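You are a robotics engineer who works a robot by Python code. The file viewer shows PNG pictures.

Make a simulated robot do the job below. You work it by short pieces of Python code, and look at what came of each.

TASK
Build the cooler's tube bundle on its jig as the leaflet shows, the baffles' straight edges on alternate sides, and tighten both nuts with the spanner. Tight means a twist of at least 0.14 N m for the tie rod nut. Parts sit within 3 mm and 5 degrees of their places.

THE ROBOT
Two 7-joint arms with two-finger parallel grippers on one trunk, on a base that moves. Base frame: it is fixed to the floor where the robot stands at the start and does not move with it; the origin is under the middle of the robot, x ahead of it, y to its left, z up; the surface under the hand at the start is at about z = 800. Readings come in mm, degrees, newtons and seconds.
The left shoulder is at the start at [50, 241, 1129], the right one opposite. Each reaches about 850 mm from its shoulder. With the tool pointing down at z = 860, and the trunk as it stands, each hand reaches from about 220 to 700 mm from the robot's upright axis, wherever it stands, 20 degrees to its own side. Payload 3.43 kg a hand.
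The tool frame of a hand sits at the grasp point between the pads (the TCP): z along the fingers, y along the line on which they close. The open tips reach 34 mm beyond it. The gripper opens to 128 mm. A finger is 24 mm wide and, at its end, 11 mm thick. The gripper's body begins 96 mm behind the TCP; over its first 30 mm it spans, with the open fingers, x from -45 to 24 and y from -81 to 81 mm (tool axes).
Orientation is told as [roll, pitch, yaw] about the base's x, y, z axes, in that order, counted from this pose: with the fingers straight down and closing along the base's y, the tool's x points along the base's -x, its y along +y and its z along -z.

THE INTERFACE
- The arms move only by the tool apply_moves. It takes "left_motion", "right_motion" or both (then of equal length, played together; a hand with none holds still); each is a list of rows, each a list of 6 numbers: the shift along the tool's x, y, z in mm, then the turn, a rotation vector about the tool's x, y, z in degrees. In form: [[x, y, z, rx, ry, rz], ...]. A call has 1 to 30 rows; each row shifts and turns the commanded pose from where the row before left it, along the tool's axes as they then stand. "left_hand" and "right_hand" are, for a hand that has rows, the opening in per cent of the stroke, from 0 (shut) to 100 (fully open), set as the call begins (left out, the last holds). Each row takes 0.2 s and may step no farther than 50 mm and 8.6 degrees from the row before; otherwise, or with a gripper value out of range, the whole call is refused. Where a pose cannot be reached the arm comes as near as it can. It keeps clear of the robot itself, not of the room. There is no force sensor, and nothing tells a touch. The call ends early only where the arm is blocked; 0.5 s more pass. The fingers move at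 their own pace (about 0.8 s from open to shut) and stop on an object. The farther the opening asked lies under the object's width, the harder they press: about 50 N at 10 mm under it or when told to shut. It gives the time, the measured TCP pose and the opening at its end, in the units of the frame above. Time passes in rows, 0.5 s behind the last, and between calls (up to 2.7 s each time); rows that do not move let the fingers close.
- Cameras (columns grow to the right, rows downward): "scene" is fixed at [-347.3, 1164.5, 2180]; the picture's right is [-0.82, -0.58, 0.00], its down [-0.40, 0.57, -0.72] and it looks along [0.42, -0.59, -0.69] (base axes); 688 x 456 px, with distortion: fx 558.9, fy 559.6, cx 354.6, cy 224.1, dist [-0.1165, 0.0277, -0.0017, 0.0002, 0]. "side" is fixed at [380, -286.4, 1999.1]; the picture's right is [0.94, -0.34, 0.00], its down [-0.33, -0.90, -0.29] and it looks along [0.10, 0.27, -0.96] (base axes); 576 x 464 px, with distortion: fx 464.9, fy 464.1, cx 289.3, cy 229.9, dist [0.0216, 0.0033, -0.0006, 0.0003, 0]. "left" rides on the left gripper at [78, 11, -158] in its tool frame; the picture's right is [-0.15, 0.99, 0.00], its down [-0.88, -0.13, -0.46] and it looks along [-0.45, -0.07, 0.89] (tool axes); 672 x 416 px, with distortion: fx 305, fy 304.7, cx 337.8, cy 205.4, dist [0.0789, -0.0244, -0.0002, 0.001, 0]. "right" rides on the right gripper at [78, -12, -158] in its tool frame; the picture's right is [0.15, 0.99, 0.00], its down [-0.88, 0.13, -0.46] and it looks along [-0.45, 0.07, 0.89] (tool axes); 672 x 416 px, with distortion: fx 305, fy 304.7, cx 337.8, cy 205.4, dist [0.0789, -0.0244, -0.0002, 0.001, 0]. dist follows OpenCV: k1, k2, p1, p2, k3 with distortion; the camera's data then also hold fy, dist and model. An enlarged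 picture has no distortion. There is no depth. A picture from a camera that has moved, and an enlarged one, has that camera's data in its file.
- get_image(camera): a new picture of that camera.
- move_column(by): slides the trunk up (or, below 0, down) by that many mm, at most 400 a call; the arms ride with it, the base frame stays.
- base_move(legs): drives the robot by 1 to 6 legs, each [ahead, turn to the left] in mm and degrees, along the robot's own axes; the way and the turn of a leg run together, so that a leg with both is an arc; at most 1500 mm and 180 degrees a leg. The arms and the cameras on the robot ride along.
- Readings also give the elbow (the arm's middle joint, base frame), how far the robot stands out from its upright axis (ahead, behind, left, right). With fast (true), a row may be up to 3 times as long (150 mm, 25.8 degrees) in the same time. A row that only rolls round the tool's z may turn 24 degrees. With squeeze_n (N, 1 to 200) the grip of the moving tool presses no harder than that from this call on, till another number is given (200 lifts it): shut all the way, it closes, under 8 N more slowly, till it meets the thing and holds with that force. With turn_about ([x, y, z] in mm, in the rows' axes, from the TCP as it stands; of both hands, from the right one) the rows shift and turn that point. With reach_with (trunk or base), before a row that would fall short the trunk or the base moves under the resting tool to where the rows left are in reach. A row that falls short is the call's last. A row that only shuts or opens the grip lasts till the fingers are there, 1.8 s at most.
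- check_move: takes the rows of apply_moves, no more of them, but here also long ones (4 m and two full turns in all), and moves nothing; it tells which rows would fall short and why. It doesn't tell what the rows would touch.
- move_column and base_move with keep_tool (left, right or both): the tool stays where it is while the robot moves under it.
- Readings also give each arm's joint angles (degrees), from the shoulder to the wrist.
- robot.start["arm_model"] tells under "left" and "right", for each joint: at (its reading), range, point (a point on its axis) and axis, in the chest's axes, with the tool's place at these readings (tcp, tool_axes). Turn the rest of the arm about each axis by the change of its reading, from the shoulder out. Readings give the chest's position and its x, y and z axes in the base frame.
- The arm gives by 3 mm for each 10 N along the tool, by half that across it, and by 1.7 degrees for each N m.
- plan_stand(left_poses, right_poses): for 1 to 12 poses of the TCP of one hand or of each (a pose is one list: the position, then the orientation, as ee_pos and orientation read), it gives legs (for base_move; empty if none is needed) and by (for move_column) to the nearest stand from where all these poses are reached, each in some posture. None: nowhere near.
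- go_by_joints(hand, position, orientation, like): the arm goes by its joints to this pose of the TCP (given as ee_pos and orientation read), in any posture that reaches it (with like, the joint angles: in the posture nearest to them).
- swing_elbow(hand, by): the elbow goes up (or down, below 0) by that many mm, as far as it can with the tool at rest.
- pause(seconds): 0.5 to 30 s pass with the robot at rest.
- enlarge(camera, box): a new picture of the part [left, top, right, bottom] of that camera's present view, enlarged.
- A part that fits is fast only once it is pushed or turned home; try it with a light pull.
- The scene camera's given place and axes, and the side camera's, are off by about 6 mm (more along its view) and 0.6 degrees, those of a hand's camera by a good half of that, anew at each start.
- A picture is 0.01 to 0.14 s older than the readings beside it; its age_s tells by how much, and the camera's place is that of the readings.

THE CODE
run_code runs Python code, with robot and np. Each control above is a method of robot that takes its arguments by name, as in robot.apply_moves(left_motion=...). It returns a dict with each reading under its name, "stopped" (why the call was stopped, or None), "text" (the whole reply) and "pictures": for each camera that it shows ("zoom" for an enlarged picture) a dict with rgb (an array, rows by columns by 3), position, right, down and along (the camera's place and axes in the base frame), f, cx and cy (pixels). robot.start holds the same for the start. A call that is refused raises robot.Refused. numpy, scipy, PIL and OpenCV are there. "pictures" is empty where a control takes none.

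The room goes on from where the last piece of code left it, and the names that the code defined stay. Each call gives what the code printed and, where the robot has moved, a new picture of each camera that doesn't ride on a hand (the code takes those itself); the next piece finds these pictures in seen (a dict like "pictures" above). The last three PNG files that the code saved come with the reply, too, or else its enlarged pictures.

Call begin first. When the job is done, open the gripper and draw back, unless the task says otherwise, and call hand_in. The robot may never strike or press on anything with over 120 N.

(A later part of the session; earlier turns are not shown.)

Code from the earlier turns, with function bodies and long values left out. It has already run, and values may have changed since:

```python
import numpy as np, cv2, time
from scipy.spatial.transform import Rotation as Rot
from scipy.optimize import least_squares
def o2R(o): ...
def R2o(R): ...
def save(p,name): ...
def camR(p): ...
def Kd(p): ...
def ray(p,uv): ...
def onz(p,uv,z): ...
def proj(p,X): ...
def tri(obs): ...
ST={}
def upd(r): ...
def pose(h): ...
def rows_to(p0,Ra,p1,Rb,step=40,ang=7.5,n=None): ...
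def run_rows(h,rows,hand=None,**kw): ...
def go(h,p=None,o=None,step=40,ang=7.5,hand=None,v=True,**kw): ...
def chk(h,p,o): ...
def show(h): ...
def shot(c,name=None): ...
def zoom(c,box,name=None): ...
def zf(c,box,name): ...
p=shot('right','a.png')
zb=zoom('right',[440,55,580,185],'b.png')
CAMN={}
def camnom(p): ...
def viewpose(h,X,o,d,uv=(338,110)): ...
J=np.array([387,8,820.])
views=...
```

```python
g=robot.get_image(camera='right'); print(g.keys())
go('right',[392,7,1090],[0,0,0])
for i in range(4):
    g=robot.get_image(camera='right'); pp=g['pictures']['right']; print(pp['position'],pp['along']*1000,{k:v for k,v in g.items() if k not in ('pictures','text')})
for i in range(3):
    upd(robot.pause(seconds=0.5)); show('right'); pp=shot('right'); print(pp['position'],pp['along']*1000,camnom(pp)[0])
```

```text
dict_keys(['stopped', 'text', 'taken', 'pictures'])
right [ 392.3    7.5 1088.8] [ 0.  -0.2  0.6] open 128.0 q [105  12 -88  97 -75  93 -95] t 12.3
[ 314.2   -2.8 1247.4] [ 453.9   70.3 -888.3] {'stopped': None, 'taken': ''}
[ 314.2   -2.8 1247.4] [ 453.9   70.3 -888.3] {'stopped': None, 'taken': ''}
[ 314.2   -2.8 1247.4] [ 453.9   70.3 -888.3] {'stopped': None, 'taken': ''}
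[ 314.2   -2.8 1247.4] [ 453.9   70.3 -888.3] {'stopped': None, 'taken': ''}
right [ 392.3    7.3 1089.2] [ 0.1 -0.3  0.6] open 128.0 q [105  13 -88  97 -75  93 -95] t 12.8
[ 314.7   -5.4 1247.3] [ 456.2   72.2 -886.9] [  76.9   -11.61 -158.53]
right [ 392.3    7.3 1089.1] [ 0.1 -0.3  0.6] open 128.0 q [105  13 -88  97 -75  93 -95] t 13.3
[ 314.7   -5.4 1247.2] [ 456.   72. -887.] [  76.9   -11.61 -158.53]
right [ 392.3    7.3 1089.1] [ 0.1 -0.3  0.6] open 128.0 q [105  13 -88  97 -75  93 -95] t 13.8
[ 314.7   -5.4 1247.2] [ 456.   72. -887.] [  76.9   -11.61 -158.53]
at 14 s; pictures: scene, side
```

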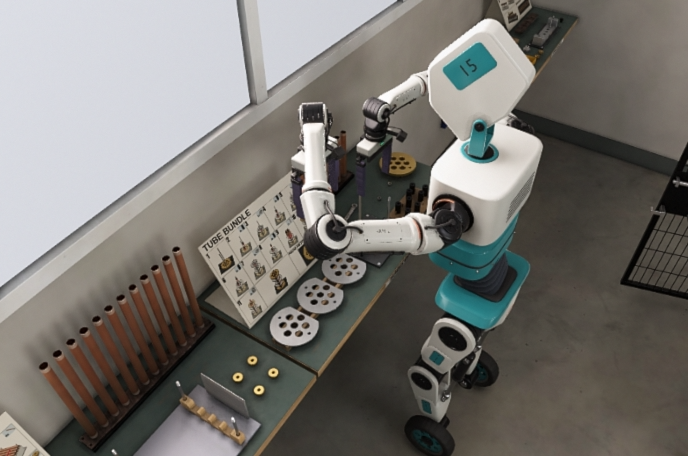

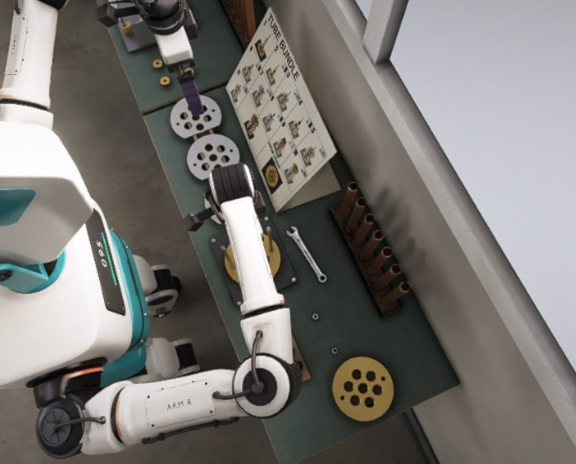

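```python
lib3=r'''
CMD={}; LOG={'left':[],'right':[]}
def resync(h):
    CMD[h]=pose(h); LOG[h]=[]
def apply_rows(P,rows):
    p,R_=P[0].copy(),P[1].copy()
    for r in rows:
        p=p+R_@np.array(r[:3]); R_=R_@Rot.from_rotvec(r[3:],degrees=True).as_matrix()
    return p,R_
def send(h,rows,hand=None,**kw):
    r=None
    for i in range(0,len(rows),30):
        a={h+'_motion':rows[i:i+30]}
        if hand is not None: a[h+'_hand']=float(hand)
        r=upd(robot.apply_moves(**a,**kw))
        CMD[h]=apply_rows(CMD[h],rows[i:i+30])
        if r['stopped']: print(r['text']); resync(h); break
    LOG[h].append((CMD[h],pose(h)))
    return r
def err(h):
    p,R_=pose(h); return p-CMD[h][0], Rot.from_matrix(R_@CMD[h][1].T).as_rotvec(degrees=True)
def toR(o): return np.array(o) if np.ndim(o)==2 else o2R(o)
def mv(h,p=None,o=None,step=30,ang=6,hand=None,v=True,settle=2,**kw):
    p0,Ra=CMD[h]
    p1=p0 if p is None else np.array(p,float)
    Rb=Ra if o is None else toR(o)
    r=send(h,rows_to(p0,Ra,p1,Rb,step,ang)+[[0.]*6]*settle,hand,**kw)
    if v: 
        e=err(h); print(h,'cmd',CMD[h][0],R2o(CMD[h][1]),'err',e[0],e[1],'open',ST[h+'_opening'],'q',np.round(ST[h+'_joint angles']).astype(int))
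    return r
def rel(h,d,**kw): return mv(h,CMD[h][0]+np.array(d,float),**kw)
def shot(c,name=None):
    p=robot.get_image(camera=c)['pictures'][c]
    if c in('left','right'): p['tcp']=pose(c); p['cmd']=CMD[c]; p['h']=c
    if name: save(p,name)
    return p
def zoom(c,box,name=None):
    p=robot.enlarge(camera=c,box=[int(round(x)) for x in box])['pictures']['zoom']
    if c in('left','right'): p['tcp']=pose(c); p['cmd']=CMD[c]; p['h']=c
    if name: save(p,name)
    return p
def zoomat(c,X,half,name=None,p=None):
    if p is None: p=shot(c)
    u,v=proj(p,np.array(X,float)); H,W=p['rgb'].shape[:2]
    hw=half*W/H
    u=np.clip(u,hw,W-hw); v=np.clip(v,half,H-half)
    return zoom(c,[u-hw,v-half,u+hw,v+half],name)
def tile(ims,name,cols=2,scale=1):
    ims=[(i['rgb'] if isinstance(i,dict) else i) for i in ims]
    H=max(i.shape[0] for i in ims);W=max(i.shape[1] for i in ims)
    rows=(len(ims)+cols-1)//cols; out=np.zeros((H*rows,W*cols,3),np.uint8)
    for k,i in enumerate(ims): out[k//cols*H:k//cols*H+i.shape[0],k%cols*W:k%cols*W+i.shape[1]]=i
    if scale!=1: out=cv2.resize(out,None,fx=scale,fy=scale,interpolation=cv2.INTER_AREA)
    save(out,name)
'''
open('lib3.py','w').write(lib3); exec(lib3)
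resync('right'); resync('left')
views=[([0,0,0],430),([0,15,0],450),([0,-15,0],440),([0,0,40],430),([0,0,70],430),([-15,0,45],440),([0,0,-35],430),([20,0,0],445),([-15,0,0],440),([0,0,0],430),([0,0,0],500)]
VR=[]
for o,d in views:
    t=viewpose('right',J,o,d); r=mv('right',t,o)
    if r['stopped']: break
    VR.append(zoomat('right',J,90))
tile(VR[:12],'a.png',3,0.6)
```

```text
right cmd [ 391.93    7.41 1085.54] [-0.  0. -0.] err [-0.63 -0.31  1.96] [-0.1  0.  -0.4] open 128.0 q [104  12 -89  97 -75  93 -94]
right cmd [ 462.36    6.91 1095.12] [-0. 15. -0.] err [-0.06 -1.81  1.48] [-0.1   0.4  -0.27] open 128.0 q [ 101    4  -88   62  -68  105 -118]
right cmd [ 318.87    7.16 1086.86] [  0. -15.  -0.] err [-2.07 -0.66  0.74] [-0.  -0.2 -0.5] open 128.0 q [112  11 -89 121 -82  89 -70]
right cmd [ 391.15   10.71 1085.54] [-0.  0. 40.] err [-1.25 -2.31  2.06] [ 0.1   0.35 -0.1 ] open 128.0 q [ 103   12  -86   97  -76   95 -134]
right cmd [ 389.24   12.43 1085.54] [ 0.  0. 70.] err [-1.24 -1.53  0.76] [-0.28  0.1  -0.1 ] open 128.0 q [ 101   12  -85   97  -78   96 -164]
right cmd [ 339.48   60.13 1086.23] [-15.   0.  45.] err [-1.38 -0.93  2.27] [-0.21 -0.21 -0.3 ] open 128.0 q [ 110   -5  -89   98  -79   99 -123]
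right cmd [ 390.7     4.69 1085.54] [ -0.   0. -35.] err [-1.8  -1.89  0.76] [-0.2  -0.11 -0.5 ] open 128.0 q [109  13 -93  98 -71  89 -60]
right cmd [ 389.42  -88.78 1083.09] [20. -0. -0.] err [-3.12 -0.72  1.51] [-0.3 -0.1 -0.1] open 128.0 q [  99   45  -84  117  -73   79 -107]
right cmd [ 390.26   78.47 1086.23] [-15.   0.  -0.] err [-0.16 -2.77  0.67] [-0.2  0.3 -0.4] open 128.0 q [109 -12 -95  72 -72 103 -97]
right cmd [ 391.93    7.41 1085.54] [-0.  0.  0.] err [-0.43 -1.71  0.56] [-0.  -0.2 -0.3] open 128.0 q [107  13 -91  98 -73  90 -95]
right cmd [ 380.25    5.66 1154.54] [-0.  0.  0.] err [-0.25 -0.86  0.86] [-0.1 -0.1 -0.2] open 128.0 q [113  12 -85  94 -67  98 -95]
at 32 s; pictures: scene, side, a.png
```

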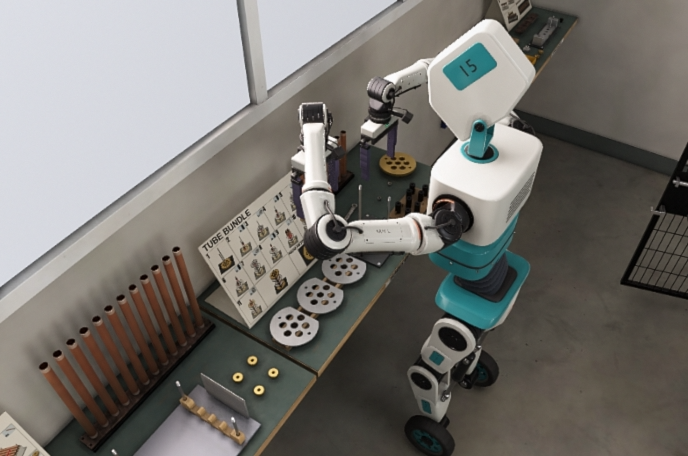

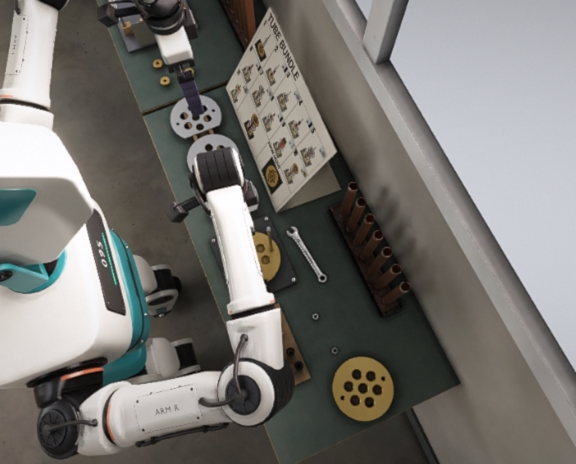

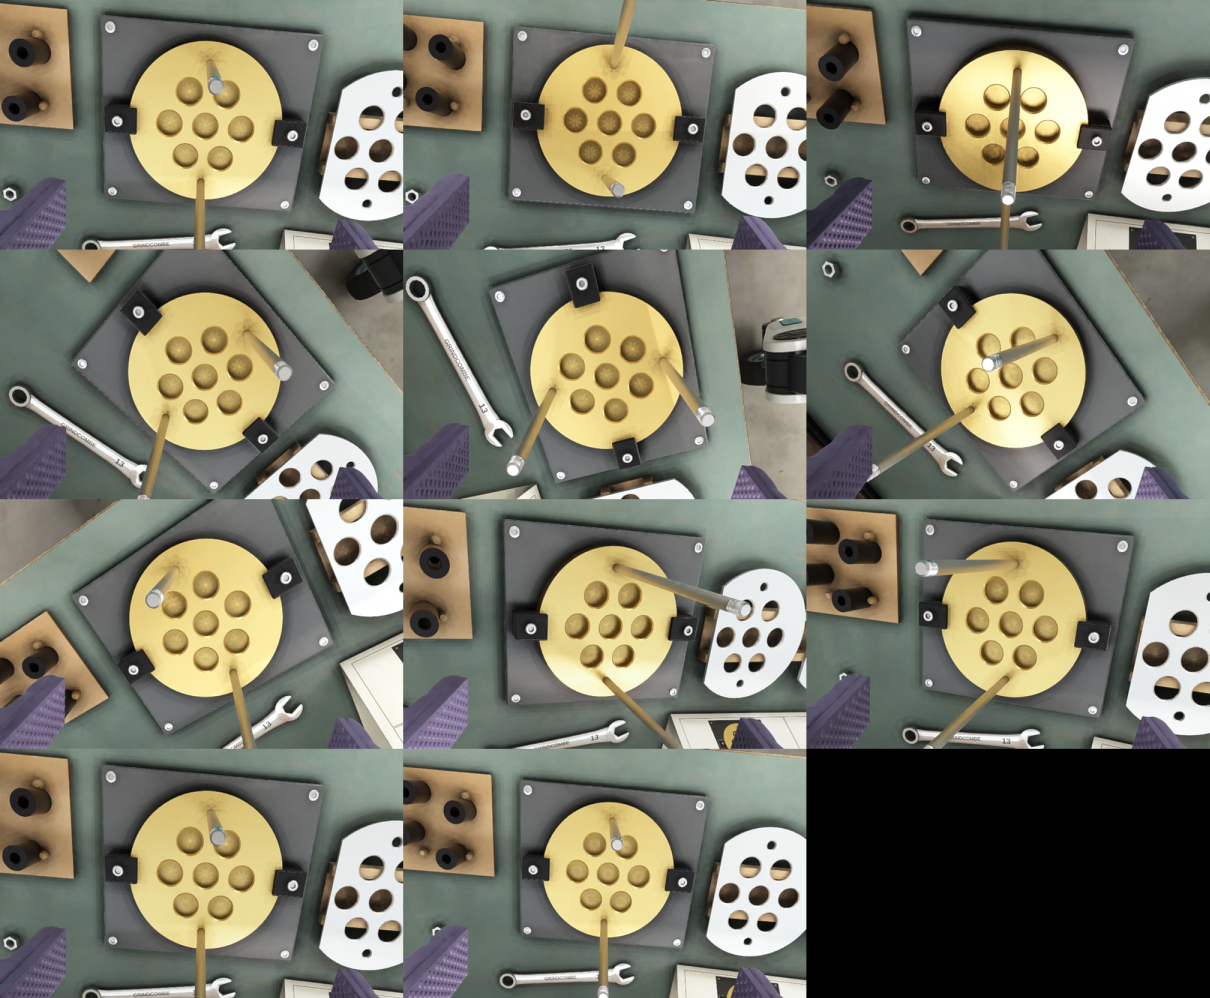

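```python
lib4=r'''
def sample(p,X,order=cv2.INTER_LINEAR):
    sh=X.shape[:-1]; uv=proj(p,X.reshape(-1,3)).reshape(*sh,2).astype(np.float32)
    return cv2.remap(p['rgb'],uv[...,0],uv[...,1],order)
def ortho(p,c,half,res=0.2,order=cv2.INTER_CUBIC):
    # top view: up=+x, left=+y
    n=int(round(half/res)); g=np.arange(-n,n+1)*res
    X=np.zeros((2*n+1,2*n+1,3)); X[...,0]=c[0]-g[:,None]; X[...,1]=c[1]-g[None,:]; X[...,2]=c[2]
    return sample(p,X,order)
def o2w(c,half,res,uv):
    n=int(round(half/res)); return np.array([c[0]-(uv[1]-n)*res,c[1]-(uv[0]-n)*res,c[2]])
'''
open('lib4.py','w').write(lib4); exec(lib4)
k=1/0.6
def tl(i,u,v): return (VR[i],((u-403.2*(i%3))*k,(v-249.6*(i//3))*k))
F={}
F['s1']=tri([tl(0,110,27),tl(1,522,36),tl(2,916,31),tl(7,514,532),tl(8,929,530)])
F['s2']=tri([tl(0,313,45),tl(1,706,53),tl(2,1124,50),tl(7,697,547),tl(8,1122,546)])
F['s3']=tri([tl(0,112,191),tl(1,516,192),tl(2,924,181),tl(7,513,697)])
F['s4']=tri([tl(0,285,205),tl(1,691,205),tl(2,1091,196),tl(7,666,700),tl(8,1093,710)])
F['c1']=tri([tl(0,117,121),tl(1,526,115),tl(2,927,127),tl(7,530,629),tl(8,928,616)])
F['c2']=tri([tl(0,292,135),tl(1,693,129),tl(2,1097,142),tl(7,687,631),tl(8,1094,637)])
F['rn']=tri([tl(0,216,87),tl(2,1008,200),tl(3,285,372),tl(7,744,608),tl(8,922,569)])
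F['rf']=tri([tl(1,618,190),tl(4,513,467)])
for n in F: print(n,F[n])
tile([ortho(p,F[n][0],12,0.2) for n in F for p in VR],'a.png',11)
```

```text
s1 (array([318.52, -83.73, 813.65]), [0.44, 0.75, 0.54, 1.31, 0.59])
s2 (array([307.02,  98.29, 813.08]), [0.48, 0.67, 1.44, 1.51, 1.07])
s3 (array([470.24, -75.58, 812.63]), [0.88, 1.41, 1.53, 2.01])
s4 (array([462.83, 109.  , 809.45]), [2.28, 5.44, 3.77, 11.1, 3.13])
c1 (array([393.73, -69.15, 838.03]), [0.6, 1.05, 0.91, 1.78, 0.58])
c2 (array([383.67,  92.89, 838.19]), [1.05, 0.54, 1.33, 2.07, 1.2])
rn (array([ 334.7 ,    7.3 , 1025.53]), [0.37, 1.09, 0.58, 0.9, 0.38])
rf (array([ 442.19,   13.99, 1019.81]), [0.04, 0.04])
at 32 s; pictures: a.png
```

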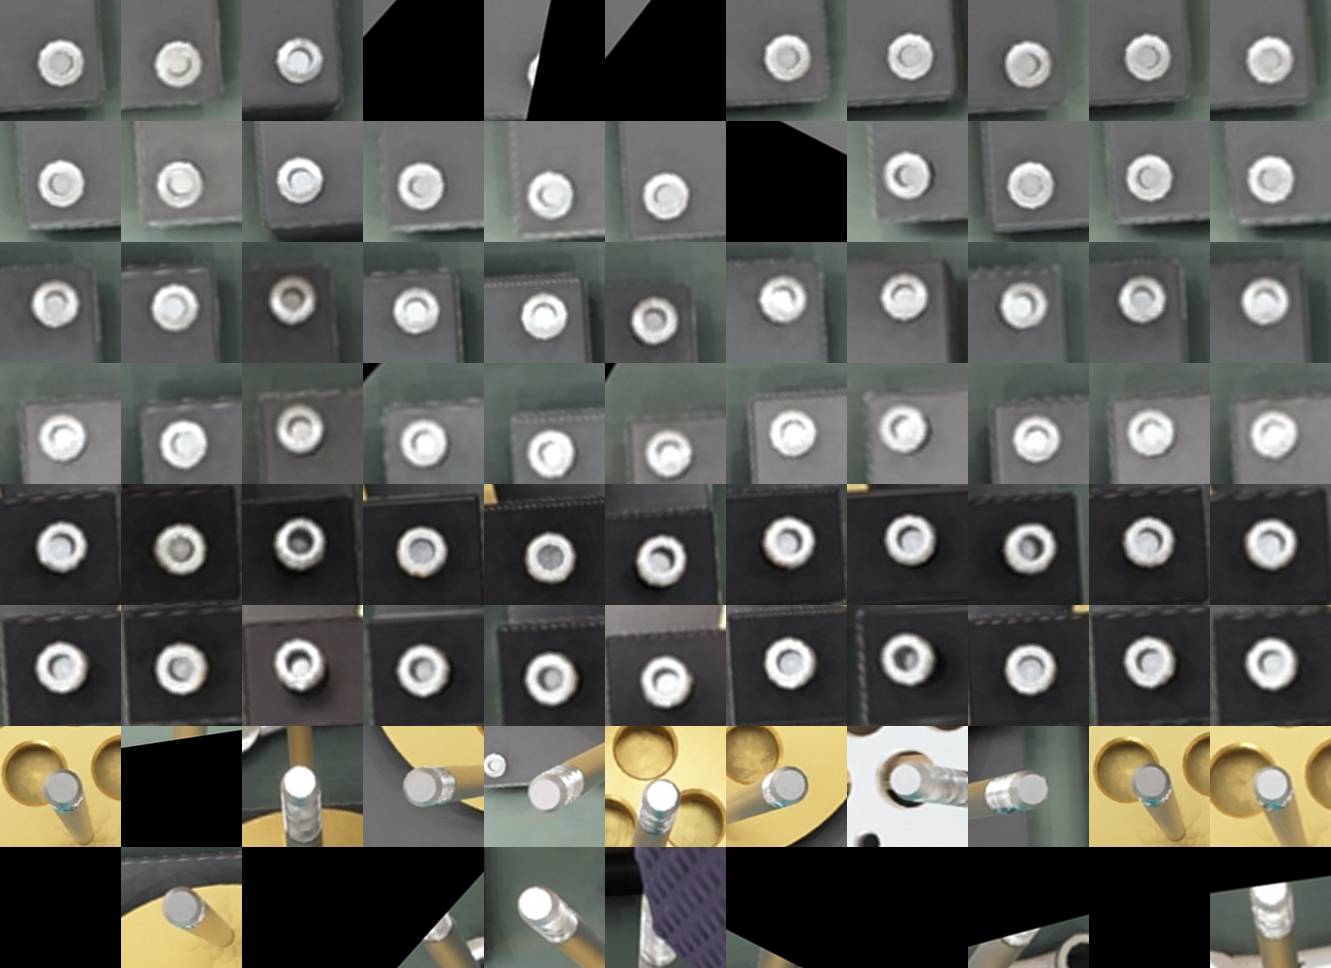

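```python
lib5=r'''
from scipy import ndimage as ndi
def screw(p,c,half=10,res=0.1,rr=(3.6,5.6)):
    im=ortho(p,c,half,res).astype(float); g=im.min(2)
    if (im.sum(2)==0).mean()>0.15: return None
    bg=np.median(g); hi=np.percentile(g,96)
    if hi-bg<35: return None
    m=ndi.binary_fill_holes(g>bg+0.45*(hi-bg)); lab,n=ndi.label(m); best=None
    for i in range(1,n+1):
        mm=(lab==i).astype(np.uint8)
        if mm.sum()<1500: continue
        cs=max(cv2.findContours(mm,cv2.RETR_EXTERNAL,cv2.CHAIN_APPROX_NONE)[0],key=len)
        hull=cv2.convexHull(cs); M=cv2.moments(hull); r=np.sqrt(M['m00']/np.pi)*res
        circ=4*np.pi*M['m00']/cv2.arcLength(hull,True)**2
        if rr[0]<r<rr[1] and circ>0.97 and cs.min()>0 and cs.max()<len(g)-1:
            best=o2w(c,half,res,(M['m10']/M['m00'],M['m01']/M['m00']))
    return None if best is None else proj(p,best)
def setcam(p,pos,Rc):
    q=dict(p); q['position']=np.array(pos); q['right'],q['down'],q['along']=Rc[:,0],Rc[:,1],Rc[:,2]; return q
def rv(v): return Rot.from_rotvec(v,degrees=True).as_matrix()
def lg(R_): return Rot.from_matrix(R_).as_rotvec(degrees=True)
'''
open('lib5.py','w').write(lib5); exec(lib5)
names=['s1','s2','s3','s4','c1','c2','rn','rf']
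OBS=[]
for i,p in enumerate(VR):
    for n in names[:6]:
        uv=screw(p,F[n][0])
        if uv is not None: OBS.append((i,n,uv))
man={'rn':{0:(63,785),2:(299,781),3:(420,786),4:(543,796),5:(663,796),6:(789,783),7:(904,780),8:(1033,789),9:(1151,779),10:(1271,781)},'rf':{1:(180,905),4:(536,903)}}
for n,row in (('rn',6),('rf',7)):
    for i,(u,v) in man[n].items():
        OBS.append((i,n,proj(VR[i],o2w(F[n][0],12,0.2,(u-121*i,v-121*row)))))
print(len(OBS))
# nominal mount
Rn=Rot.from_matrix([camnom(p)[1] for p in VR]).mean().as_matrix(); cn=np.mean([camnom(p)[0] for p in VR],0); print(cn,Rn)
print('cam vs tcp noise',np.std([camnom(p)[0] for p in VR],0),np.std([lg(camnom(p)[1]@Rn.T) for p in VR],0))
def BA(V,OBS,cn,Rn,names,X0,sp=(0.7,0.15),fixX=False):
    nV=len(V)
    def unpack(x):
        X={n:(X0[n] if fixX else X0[n]+x[6+3*j:9+3*j]) for j,n in enumerate(names)}
        o=6+3*len(names); T=[]
        for i,p in enumerate(V):
            t,Rt=p['tcp']; d=x[o+6*i:o+6*i+6]; T.append((t+d[:3],rv(d[3:])@Rt))
        return cn+x[:3],rv(x[3:6])@Rn,X,T
    def res(x):
        c,Rc,X,T=unpack(x); r=[]
        cams=[setcam(p,t+Rt@c,Rt@Rc) for p,(t,Rt) in zip(V,T)]
        for i,n,uv in OBS:
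            q=cams[i]; Y=(X[n]-q['position'])@np.array([q['right'],q['down'],q['along']]).T
            r.extend((np.array([q['f']*Y[0]/Y[2]+q['cx'],q['f']*Y[1]/Y[2]+q['cy']])-uv)/(0.25 if n[0]!='r' else 0.8))
        for p,(t,Rt) in zip(V,T):
            r.extend((t-p['tcp'][0])/sp[0]); r.extend(lg(Rt@p['tcp'][1].T)/sp[1])
            r.extend((t+Rt@cn-p['position'])/sp[0]); r.extend(lg(Rt@Rn@camR(p).T)/sp[1])
        r.extend(x[:3]/3); r.extend(x[3:6]/0.4); r.extend(x[6:6+3*len(names)]/100)
        return np.array(r)
    s=least_squares(res,np.zeros(6+3*len(names)+6*nV),loss='soft_l1',f_scale=2)
    cov=np.linalg.inv(s.jac.T@s.jac)
    print('mount',s.x[:6],'+-',np.sqrt(np.diag(cov))[:6],'pix rms',np.sqrt(np.mean(s.fun[:2*len(OBS)]**2)))
    return unpack(s.x)
c_,Rc_,X_,T_=BA(VR,OBS,cn,Rn,names,{n:F[n][0] for n in names})
for n in X_: print(n,X_[n])
for p,(t,Rt) in zip(VR,T_):
    print('tcp',p['tcp'][0]-t,lg(p['tcp'][1]@Rt.T),'cam',p['position']-t-Rt@cn,lg(camR(p)@(Rt@Rn).T),'cmd',p['cmd'][0]-t,lg(p['cmd'][1]@Rt.T))
```

```text
72
[  76.39  -11.8  -158.35] [[ 0.15 -0.88 -0.45]
 [ 0.99  0.13  0.07]
 [-0.   -0.46  0.89]]
cam vs tcp noise [0.74 0.91 0.86] [0.06 0.09 0.08]
mount [ 1.36 -0.28  1.53  0.29 -0.02 -0.04] +- [0.64 0.5  2.53 0.08 0.07 0.15] pix rms 0.29443789257359193
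s1 [317.12 -85.99 813.41]
s2 [305.68  95.04 813.66]
s3 [468.22 -76.61 813.12]
s4 [456.93 104.58 813.3 ]
c1 [392.   -71.38 838.48]
c2 [381.83  89.87 838.53]
rn [ 333.47    5.49 1025.86]
rf [ 441.06   12.11 1025.29]
tcp [-0.18 -0.54  1.  ] [ 0.02  0.13 -0.01] cam [-0.07 -0.2   0.3 ] [0.02 0.03 0.04] cmd [ 0.44 -0.23 -0.96] [0.12 0.13 0.39]
tcp [0.42 0.14 0.3 ] [-0.08  0.08  0.  ] cam [-0.5  -0.15  0.2 ] [ 0.05  0.   -0.05] cmd [ 0.49  1.96 -1.17] [ 0.01 -0.32  0.27]
tcp [-0.18  0.   -0.26] [0.09 0.05 0.01] cam [-0.02  0.77 -0.15] [-0.02 -0.03  0.04] cmd [ 1.89  0.66 -1.01] [0.09 0.25 0.5 ]
tcp [-0.45 -0.03  0.18] [ 0.03 -0.04 -0.02] cam [ 0.99  0.04 -0.53] [ 0.02  0.02 -0.12] cmd [ 0.8   2.28 -1.88] [-0.07 -0.39  0.08]
tcp [-0.92  0.4   0.01] [-0.1  -0.06 -0.05] cam [ 0.45 -0.31  0.08] [-0.08 -0.05  0.01] cmd [ 0.32  1.92 -0.75] [ 0.19 -0.16  0.05]
tcp [-0.13  0.16  0.76] [-0.01  0.02 -0.02] cam [-0.4  -0.05 -1.04] [0.01 0.02 0.08] cmd [ 1.24  1.09 -1.5 ] [0.2  0.24 0.28]
tcp [-0.33 -0.49 -0.48] [-0.09 -0.1  -0.04] cam [0.14 0.9  0.14] [0.01 0.07 0.02] cmd [ 1.47  1.41 -1.24] [0.11 0.   0.46]
tcp [-0.63  0.36  0.08] [-0.02 -0.15  0.06] cam [ 0.5  -0.23 -0.17] [-0.02 -0.06 -0.07] cmd [ 2.49  1.07 -1.43] [ 0.28 -0.05  0.16]
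tcp [-0.44 -0.29 -0.1 ] [ 0.08  0.05 -0.  ] cam [-0.85  0.24  0.91] [-0.03 -0.02  0.03] cmd [-0.29  2.48 -0.77] [ 0.28 -0.25  0.4 ]
tcp [ 0.77 -0.88 -0.56] [ 0.01 -0.07 -0.03] cam [ 0.98 -0.07 -0.13] [0.04 0.02 0.02] cmd [ 1.19  0.83 -1.12] [0.01 0.13 0.27]
tcp [ 0.83  0.53 -0.87] [ 0.01 -0.03  0.08] cam [ 0.26 -0.23  0.35] [ 0.   -0.01 -0.04] cmd [ 1.08  1.39 -1.74] [0.11 0.07 0.28]
at 32 s; pictures: none, as the robot has not moved
```

```python
MOUNT={'right':dict(cn=cn,Rn=Rn,c=c_,Rc=Rc_)}
JX=dict(X_)
mv('right',[400,-300,1150],[0,0,0])
CAMN['left']=camnom(shot('left')); print(CAMN['left'])
views=[([0,0,0],450),([0,15,0],460),([0,-15,0],450),([0,0,-40],440),([0,0,-70],440),([15,0,-45],450),([0,0,35],440),([-22,0,0],455),([15,0,0],450),([0,0,0],520)]
VL=[];VL2=[]
for o,d in views:
    t=viewpose('left',J,o,d); r=mv('left',t,o)
    if r['stopped']: break
    f=shot('left')
    VL.append(zoomat('left',J,90,p=f))
    VL2.append(zoomat('left',[387,9,1025],110,p=f))
tile(VL2[:12],'a.png',3,0.6)
```

```text
right cmd [ 400. -300. 1150.] [-0.  0.  0.] err [-2.3 -2.3  2.2] [-0.  -0.1 -0.2] open 128.0 q [ 110   62  -84  109  -72  109 -130]
(array([  78.35,   12.94, -158.51]), array([[-0.15, -0.88, -0.45],
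       [ 0.99, -0.13, -0.07],
       [-0.  , -0.46,  0.89]]))
left cmd [ 390.25    5.72 1105.05] [-0.  0.  0.] err [ 0.35 -2.12 -0.75] [-0.2  0.1  0.3] open 128.0 q [117  14 -99  98 -64  85 -99]
left cmd [ 464.86    5.96 1104.45] [ 0. 15.  0.] err [-0.36 -0.16  1.05] [-0.1  -0.1   0.23] open 128.0 q [ 108    5  -99   63  -58  100 -121]
left cmd [ 316.37    5.72 1096.18] [ -0. -15.  -0.] err [-2.17 -0.22 -0.08] [-0.29  0.3  -0.08] open 128.0 q [127  13 -98 123 -73  76 -74]
left cmd [ 389.15    2.91 1095.19] [  0.   0. -40.] err [-0.45  0.59  1.61] [ 0.27  0.17 -0.  ] open 128.0 q [ 113   14  -96   98  -68   87 -138]
left cmd [ 386.32    2.52 1095.19] [  0.   0. -70.] err [ 2.08 -0.42  0.01] [ 0.22 -0.03  0.2 ] open 128.0 q [ 111   14  -93   99  -70   89 -166]
left cmd [ 335.58  -48.02 1094.75] [ 15.   0. -45.] err [-0.28  0.12 -0.05] [-0.07 -0.07  0.  ] open 128.0 q [ 121   -3  -97  100  -70   90 -126]
left cmd [ 392.47    8.76 1095.19] [ 0.  0. 35.] err [-0.57 -0.56  0.21] [-0.03  0.22 -0.  ] open 128.0 q [ 122   13 -106   98  -60   79  -67]
left cmd [ 389.42  114.63 1089.67] [-22.   0.   0.] err [-0.62 -0.93  1.73] [ 0.  -0.2  0.3] open 128.0 q [ 114   50 -101  117  -64   70 -116]
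left cmd [ 390.25  -67.98 1094.75] [15.  0.  0.] err [-0.75 -2.32 -0.05] [0.1 0.  0.3] open 128.0 q [ 119  -12 -105   73  -60   95 -101]
left cmd [ 378.57    7.38 1174.05] [ 0.  0. -0.] err [ 1.43 -2.08  0.95] [-0.   0.1  0.2] open 128.0 q [ 124   14  -96   94  -57   91 -102]
at 55 s; pictures: scene, side, a.png
```

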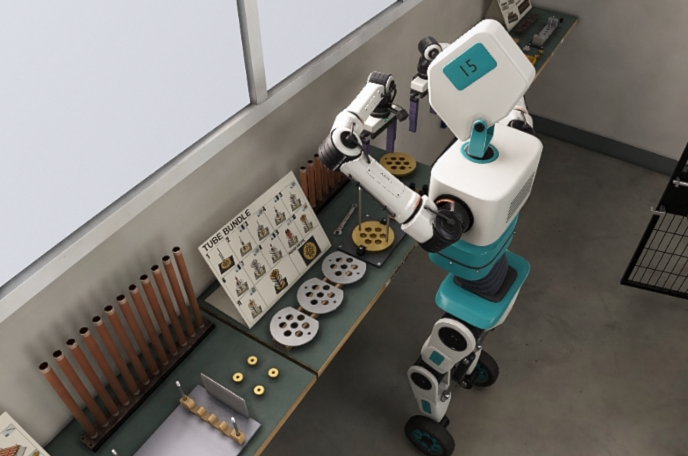

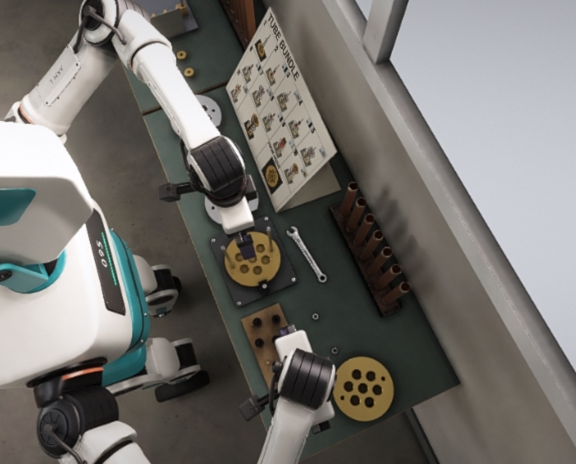

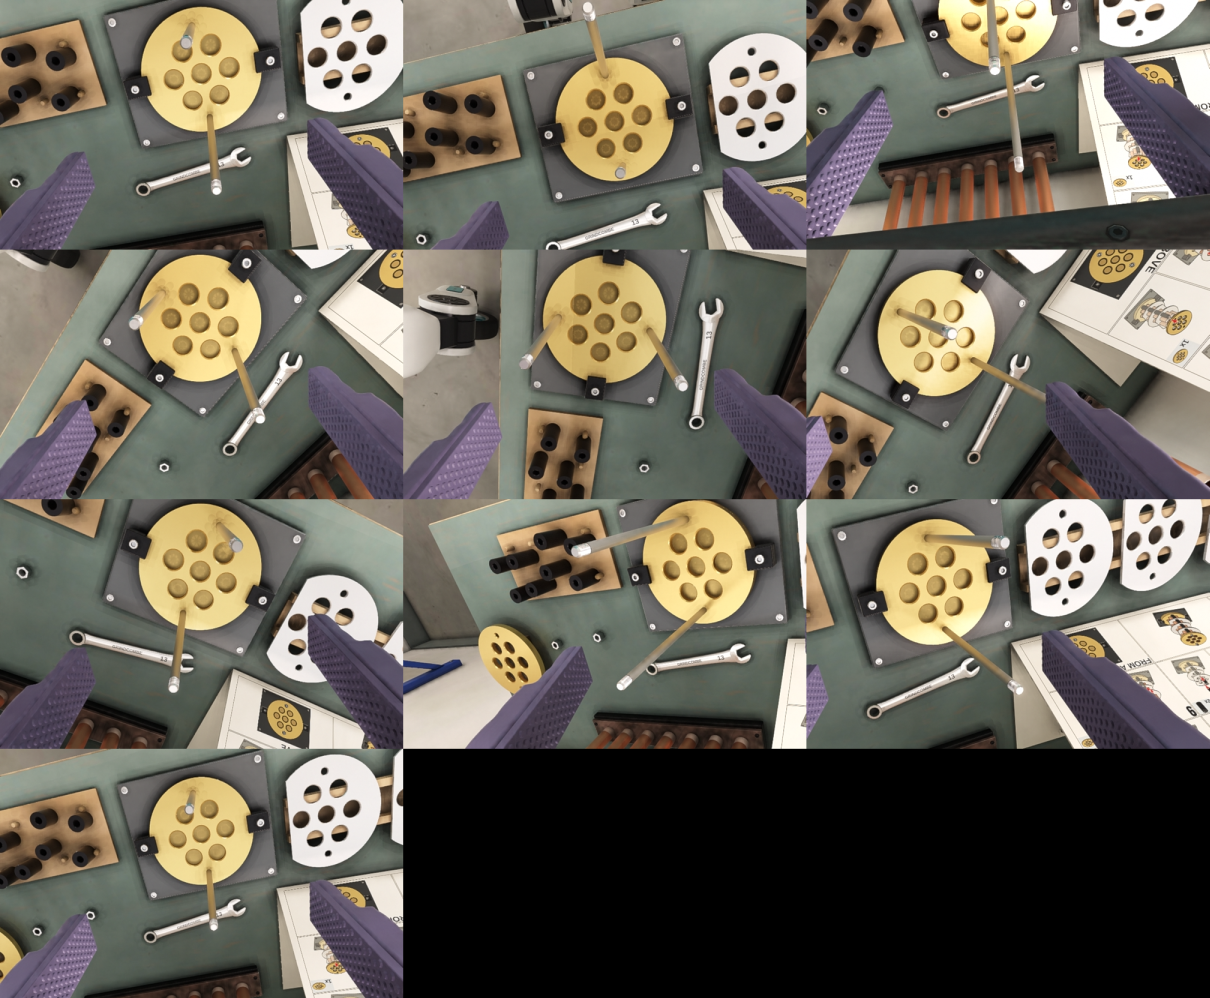

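```python
tile([cv2.resize(ortho(p,JX[n],10,0.1),None,fx=1,fy=1) for n in ('rn','rf') for p in VL2],'a.png',5)
```

```text
at 55 s; pictures: a.png
```

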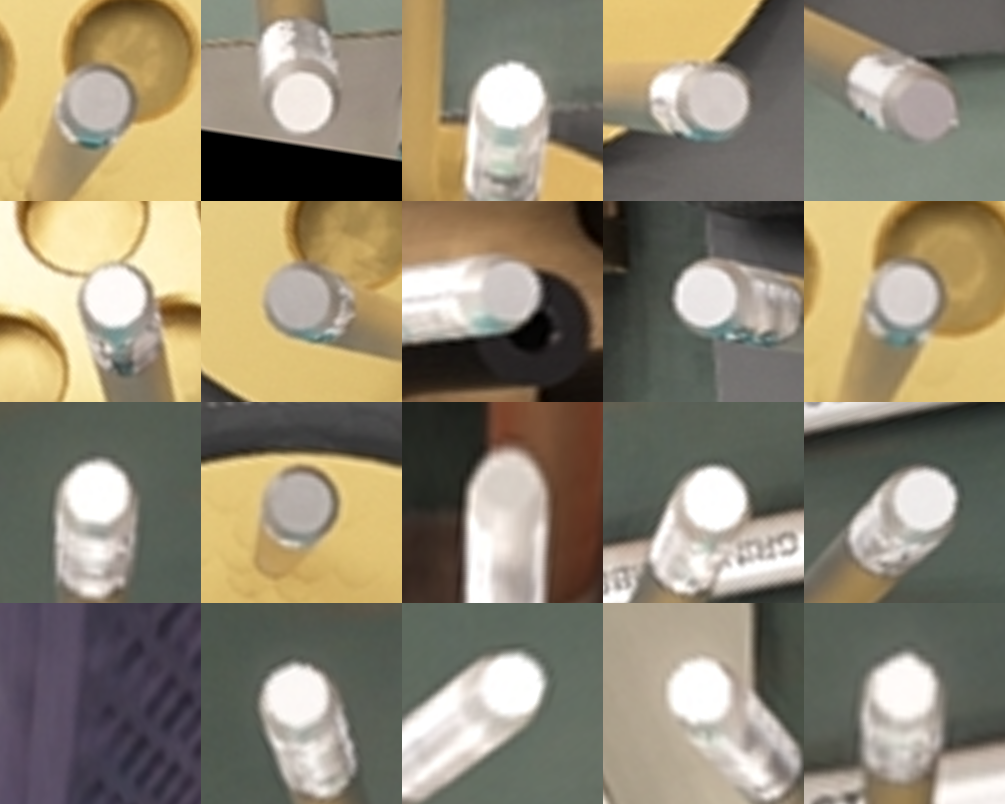

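```python
OBL=[]
for i,p in enumerate(VL):
    for n in names[:6]:
        uv=screw(p,JX[n])
        if uv is not None: OBL.append((i,n,uv))
man={'rn':{0:(99,101),1:(302,102),2:(512,92),3:(717,100),4:(923,107),5:(114,295),6:(299,300),7:(511,290),8:(706,297),9:(908,295)},
     'rf':{0:(98,491),1:(301,502),2:(508,480),3:(715,497),4:(925,499),6:(297,694),7:(514,684),8:(699,689),9:(905,686)}}
for n,row in (('rn',0),('rf',2)):
    for i,(u,v) in man[n].items():
        OBL.append((i,n,proj(VL[i],o2w(JX[n],10,0.1,(u-201*(i%5),v-201*(row+i//5))))))
RnL=Rot.from_matrix([camnom(p)[1] for p in VL]).mean().as_matrix(); cnL=np.mean([camnom(p)[0] for p in VL],0); print(cnL,len(OBL))
cL,RcL,XL,TL=BA(VL,OBL,cnL,RnL,names,JX)
for n in XL: print(n,XL[n],XL[n]-JX[n])
for p,(t,Rt) in zip(VL,TL):
    print('tcp',p['tcp'][0]-t,lg(p['tcp'][1]@Rt.T),'cam',p['position']-t-Rt@cnL,lg(camR(p)@(Rt@RnL).T),'cmd',p['cmd'][0]-t,lg(p['cmd'][1]@Rt.T))
```

```text
[  77.88   10.82 -158.53] 75
mount [0.65 0.67 0.08 0.15 0.09 0.05] +- [0.61 0.46 2.42 0.07 0.07 0.13] pix rms 0.22438698798041126
s1 [316.68 -86.88 812.95] [-0.43 -0.88 -0.46]
s2 [305.16  95.   812.98] [-0.52 -0.04 -0.69]
s3 [468.51 -77.4  812.77] [ 0.29 -0.8  -0.34]
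s4 [457.05 104.61 812.95] [ 0.13  0.03 -0.35]
c1 [391.9  -72.14 838.23] [-0.11 -0.76 -0.25]
c2 [381.6   89.83 838.24] [-0.23 -0.04 -0.28]
rn [ 332.77    5.1  1026.29] [-0.7  -0.39  0.43]
rf [ 440.61   11.84 1026.42] [-0.46 -0.27  1.12]
tcp [ 0.13 -0.9  -0.35] [ 0.03 -0.05  0.01] cam [-0.26  0.73  0.26] [-0.05  0.04 -0.05] cmd [-0.21  1.22  0.4 ] [ 0.23 -0.15 -0.29]
tcp [ 0.81 -0.11 -0.1 ] [0.   0.04 0.01] cam [-0.52  0.3  -0.28] [-0.02  0.03 -0.02] cmd [ 1.17  0.05 -1.16] [ 0.1   0.14 -0.22]
tcp [-0.2   0.42 -0.27] [-0.13  0.11  0.05] cam [-0.1  -0.62  0.32] [ 0.07  0.04 -0.02] cmd [ 1.97  0.64 -0.19] [ 0.16 -0.19  0.12]
tcp [-0.21  0.54  0.62] [0.01 0.01 0.01] cam [-0.14 -0.39 -0.91] [-0.    0.    0.11] cmd [ 0.25 -0.05 -0.99] [-0.26 -0.15  0.01]
tcp [ 0.67  0.36 -0.37] [-0.05 -0.04 -0.06] cam [-0.36 -0.09  0.74] [-0.03 -0.02  0.04] cmd [-1.41  0.78 -0.38] [-0.27 -0.02 -0.26]
tcp [ 0.33 -0.13  0.28] [-0.05 -0.07 -0.08] cam [ 0.06 -0.32  0.47] [ 0.01 -0.04 -0.02] cmd [ 0.6  -0.25  0.33] [ 0.02 -0.   -0.08]
tcp [ 0.01  0.41 -0.17] [ 0.03  0.   -0.05] cam [-0.13 -0.21 -0.5 ] [ 0.07 -0.02 -0.05] cmd [ 0.58  0.97 -0.38] [ 0.07 -0.22 -0.05]
tcp [-0.42  0.09  1.1 ] [ 0.04 -0.01 -0.02] cam [ 0.72  0.02 -0.02] [-0.02  0.06 -0.02] cmd [ 0.2   1.01 -0.63] [ 0.04  0.19 -0.32]
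tcp [ 0.26  0.49 -0.01] [-0.01  0.02 -0.  ] cam [-0.06 -0.02 -0.54] [ 0.03 -0.04 -0.02] cmd [1.02 2.81 0.04] [-0.11  0.02 -0.3 ]
tcp [-0.37 -1.39 -0.71] [-0.02  0.04  0.08] cam [-0.04  0.4   0.57] [-0.09 -0.02  0.02] cmd [-1.8   0.7  -1.67] [-0.02 -0.06 -0.12]
at 55 s; pictures: none, as the robot has not moved
```

```python
JC=np.array([386.9,8.8]); JY=3.57
def jig(a,b,z): 
    v=rv([0,0,JY])@np.array([a,b,0.]); return np.array([JC[0]+v[0],JC[1]+v[1],z])
JX={'s1':jig(-76,-91,813),'s2':jig(-76,91,813),'s3':jig(76,-91,813),'s4':jig(76,91,813),'c1':jig(0,-81,838.2),'c2':jig(0,81,838.2),'rn':jig(-54,0,1026.3),'rf':jig(54,0,1026.3)}
cL,RcL,_,TL=BA(VL,OBL,cnL,RnL,names,JX,fixX=True)
cR,RcR,_,TR=BA(VR,OBS,cn,Rn,names,JX,fixX=True)
MOUNT={'right':dict(cn=cn,Rn=Rn,c=cR,Rc=RcR),'left':dict(cn=cnL,Rn=RnL,c=cL,Rc=RcL)}
print(MOUNT)
lib6=r'''
def cal(p):
    if 'T' in p: return p
    M=MOUNT[p['h']]; t1,R1=p['tcp']
    R2=camR(p)@M['Rn'].T; Rt=rv(lg(R2@R1.T)/2)@R1
    t=(t1+np.array(p['position'])-Rt@M['cn'])/2
    return setT(p,t,Rt)
def setT(p,t,Rt):
    M=MOUNT[p['h']]; q=setcam(p,t+Rt@M['c'],Rt@M['Rc']); q['T']=(t,Rt); return q
def refine(p,obs,sig=0.25,sp=(0.45,0.05)):
    p=cal(p); t,Rt=p['T']
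    def res(x):
        q=setT(p,t+x[:3],rv(x[3:])@Rt)
        return np.r_[np.concatenate([(proj(q,X)-uv)/sig for X,uv in obs]),x[:3]/sp[0],x[3:]/sp[1]]
    s=least_squares(res,np.zeros(6),loss='soft_l1',f_scale=2)
    q=setT(p,t+s.x[:3],rv(s.x[3:])@Rt); q['fit']=(len(obs),s.x,np.sqrt(np.mean(s.fun[:-6]**2))*sig); return q
def jigfit(p):
    p=cal(p); obs=[]
    for n in ('s1','s2','s3','s4','c1','c2'):
        uv=screw(p,JX[n])
        if uv is not None and np.linalg.norm(onz(p,uv,JX[n][2])-JX[n])<2.5: obs.append((JX[n],uv))
    return refine(p,obs) if obs else p
'''
open('lib6.py','w').write(lib6); exec(lib6)
VLc=[setT(p,*T) for p,T in zip(VL,TL)]; VRc=[setT(p,*T) for p,T in zip(VR,TR)]
tile([ortho(VLc[1],[*JC,828],100,0.33),ortho(VRc[2],[*JC,828],100,0.33),ortho(VLc[7],[*JC,828],100,0.33),ortho(VRc[7],[*JC,828],100,0.33)],'a.png',2)
```

```text
mount [0.31 1.31 0.61 0.22 0.11 0.1 ] +- [0.22 0.22 0.19 0.04 0.04 0.04] pix rms 0.41024979297603603
mount [ 1.93  0.11  0.5   0.39 -0.04 -0.02] +- [0.22 0.22 0.18 0.04 0.04 0.03] pix rms 0.4620827475848437
{'right': {'cn': array([  76.39,  -11.8 , -158.35]), 'Rn': array([[ 0.15, -0.88, -0.45],
       [ 0.99,  0.13,  0.07],
       [-0.  , -0.46,  0.89]]), 'c': array([  78.32,  -11.69, -157.85]), 'Rc': array([[ 0.15, -0.88, -0.45],
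       [ 0.99,  0.13,  0.06],
       [ 0.01, -0.45,  0.89]])}, 'left': {'cn': array([  77.88,   10.82, -158.53]), 'Rn': array([[-0.15, -0.88, -0.45],
       [ 0.99, -0.13, -0.07],
       [ 0.  , -0.46,  0.89]]), 'c': array([  78.19,   12.13, -157.91]), 'Rc': array([[-0.15, -0.88, -0.45],
       [ 0.99, -0.13, -0.07],
       [ 0.  , -0.45,  0.89]])}}
at 55 s; pictures: a.png
```

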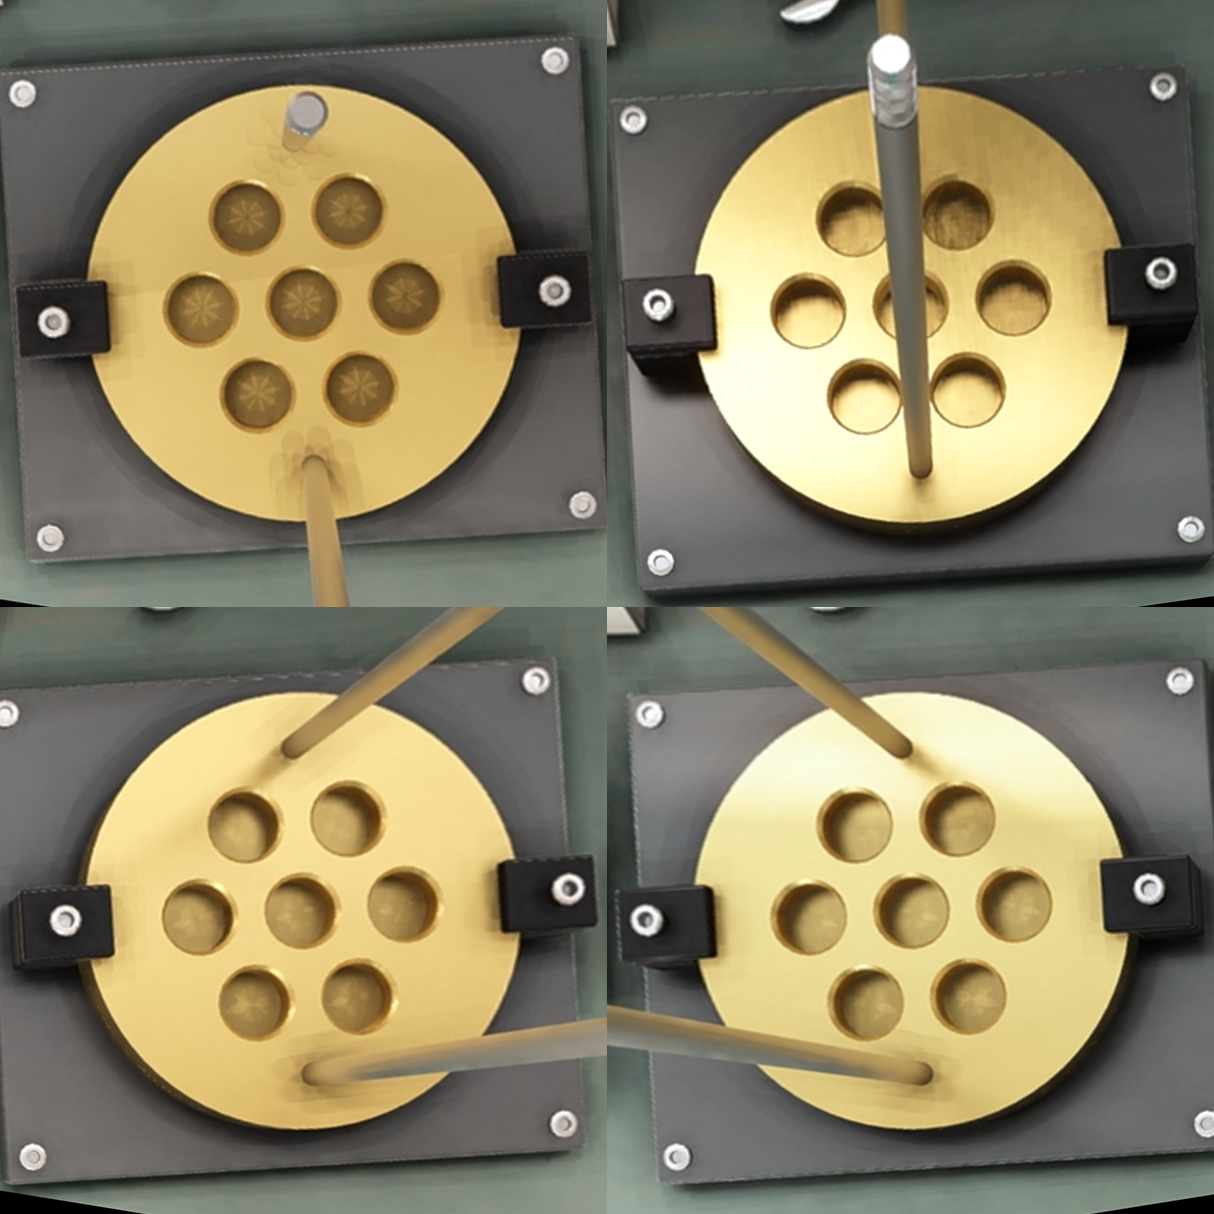

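```python
BV=[]
for t,o in (([400,200,1080],[0,0,0]),([390,330,1000],[0,0,0]),([390,460,1000],[0,0,0]),([330,330,950],[0,-20,0])):
    mv('left',t,o); f=shot('left')
    BV.append([cal(zoomat('left',X,85,p=f)) for X in ([384,183,820],[373,321,820],[370,464,820])])
mv('left',[330,330,1100],[0,0,0])
tile([p for b in BV for p in b],'a.png',3,0.6)
```

```text
left cmd [ 400.  200. 1080.] [0. 0. 0.] err [-1.4 -0.2 -1.7] [-0.   0.1  0.2] open 128.0 q [ 118   48 -106  114  -71   87 -117]
left cmd [ 390.  330. 1000.] [0. 0. 0.] err [-2.1  0.1 -0.2] [-0.   0.1  0.2] open 128.0 q [ 112   71 -113  118  -85   85 -135]
left cmd [ 390.  460. 1000.] [0. 0. 0.] err [-3.1 -0.9  0.7] [-0.   0.1  0.2] open 128.0 q [ 111   84 -110  105  -88   90 -159]
left cmd [330. 330. 950.] [ -0. -20.   0.] err [ 1.9  0.4 -1. ] [-0.09  0.6   0.07] open 128.0 q [ 102   93 -115  144 -118   71 -124]
left cmd [ 330.  330. 1100.] [0. 0. 0.] err [-1.9 -0.9  0.6] [-0.2  0.4  0.2] open 128.0 q [ 116   78  -95  126  -73  103 -130]
at 64 s; pictures: scene, side, a.png
```

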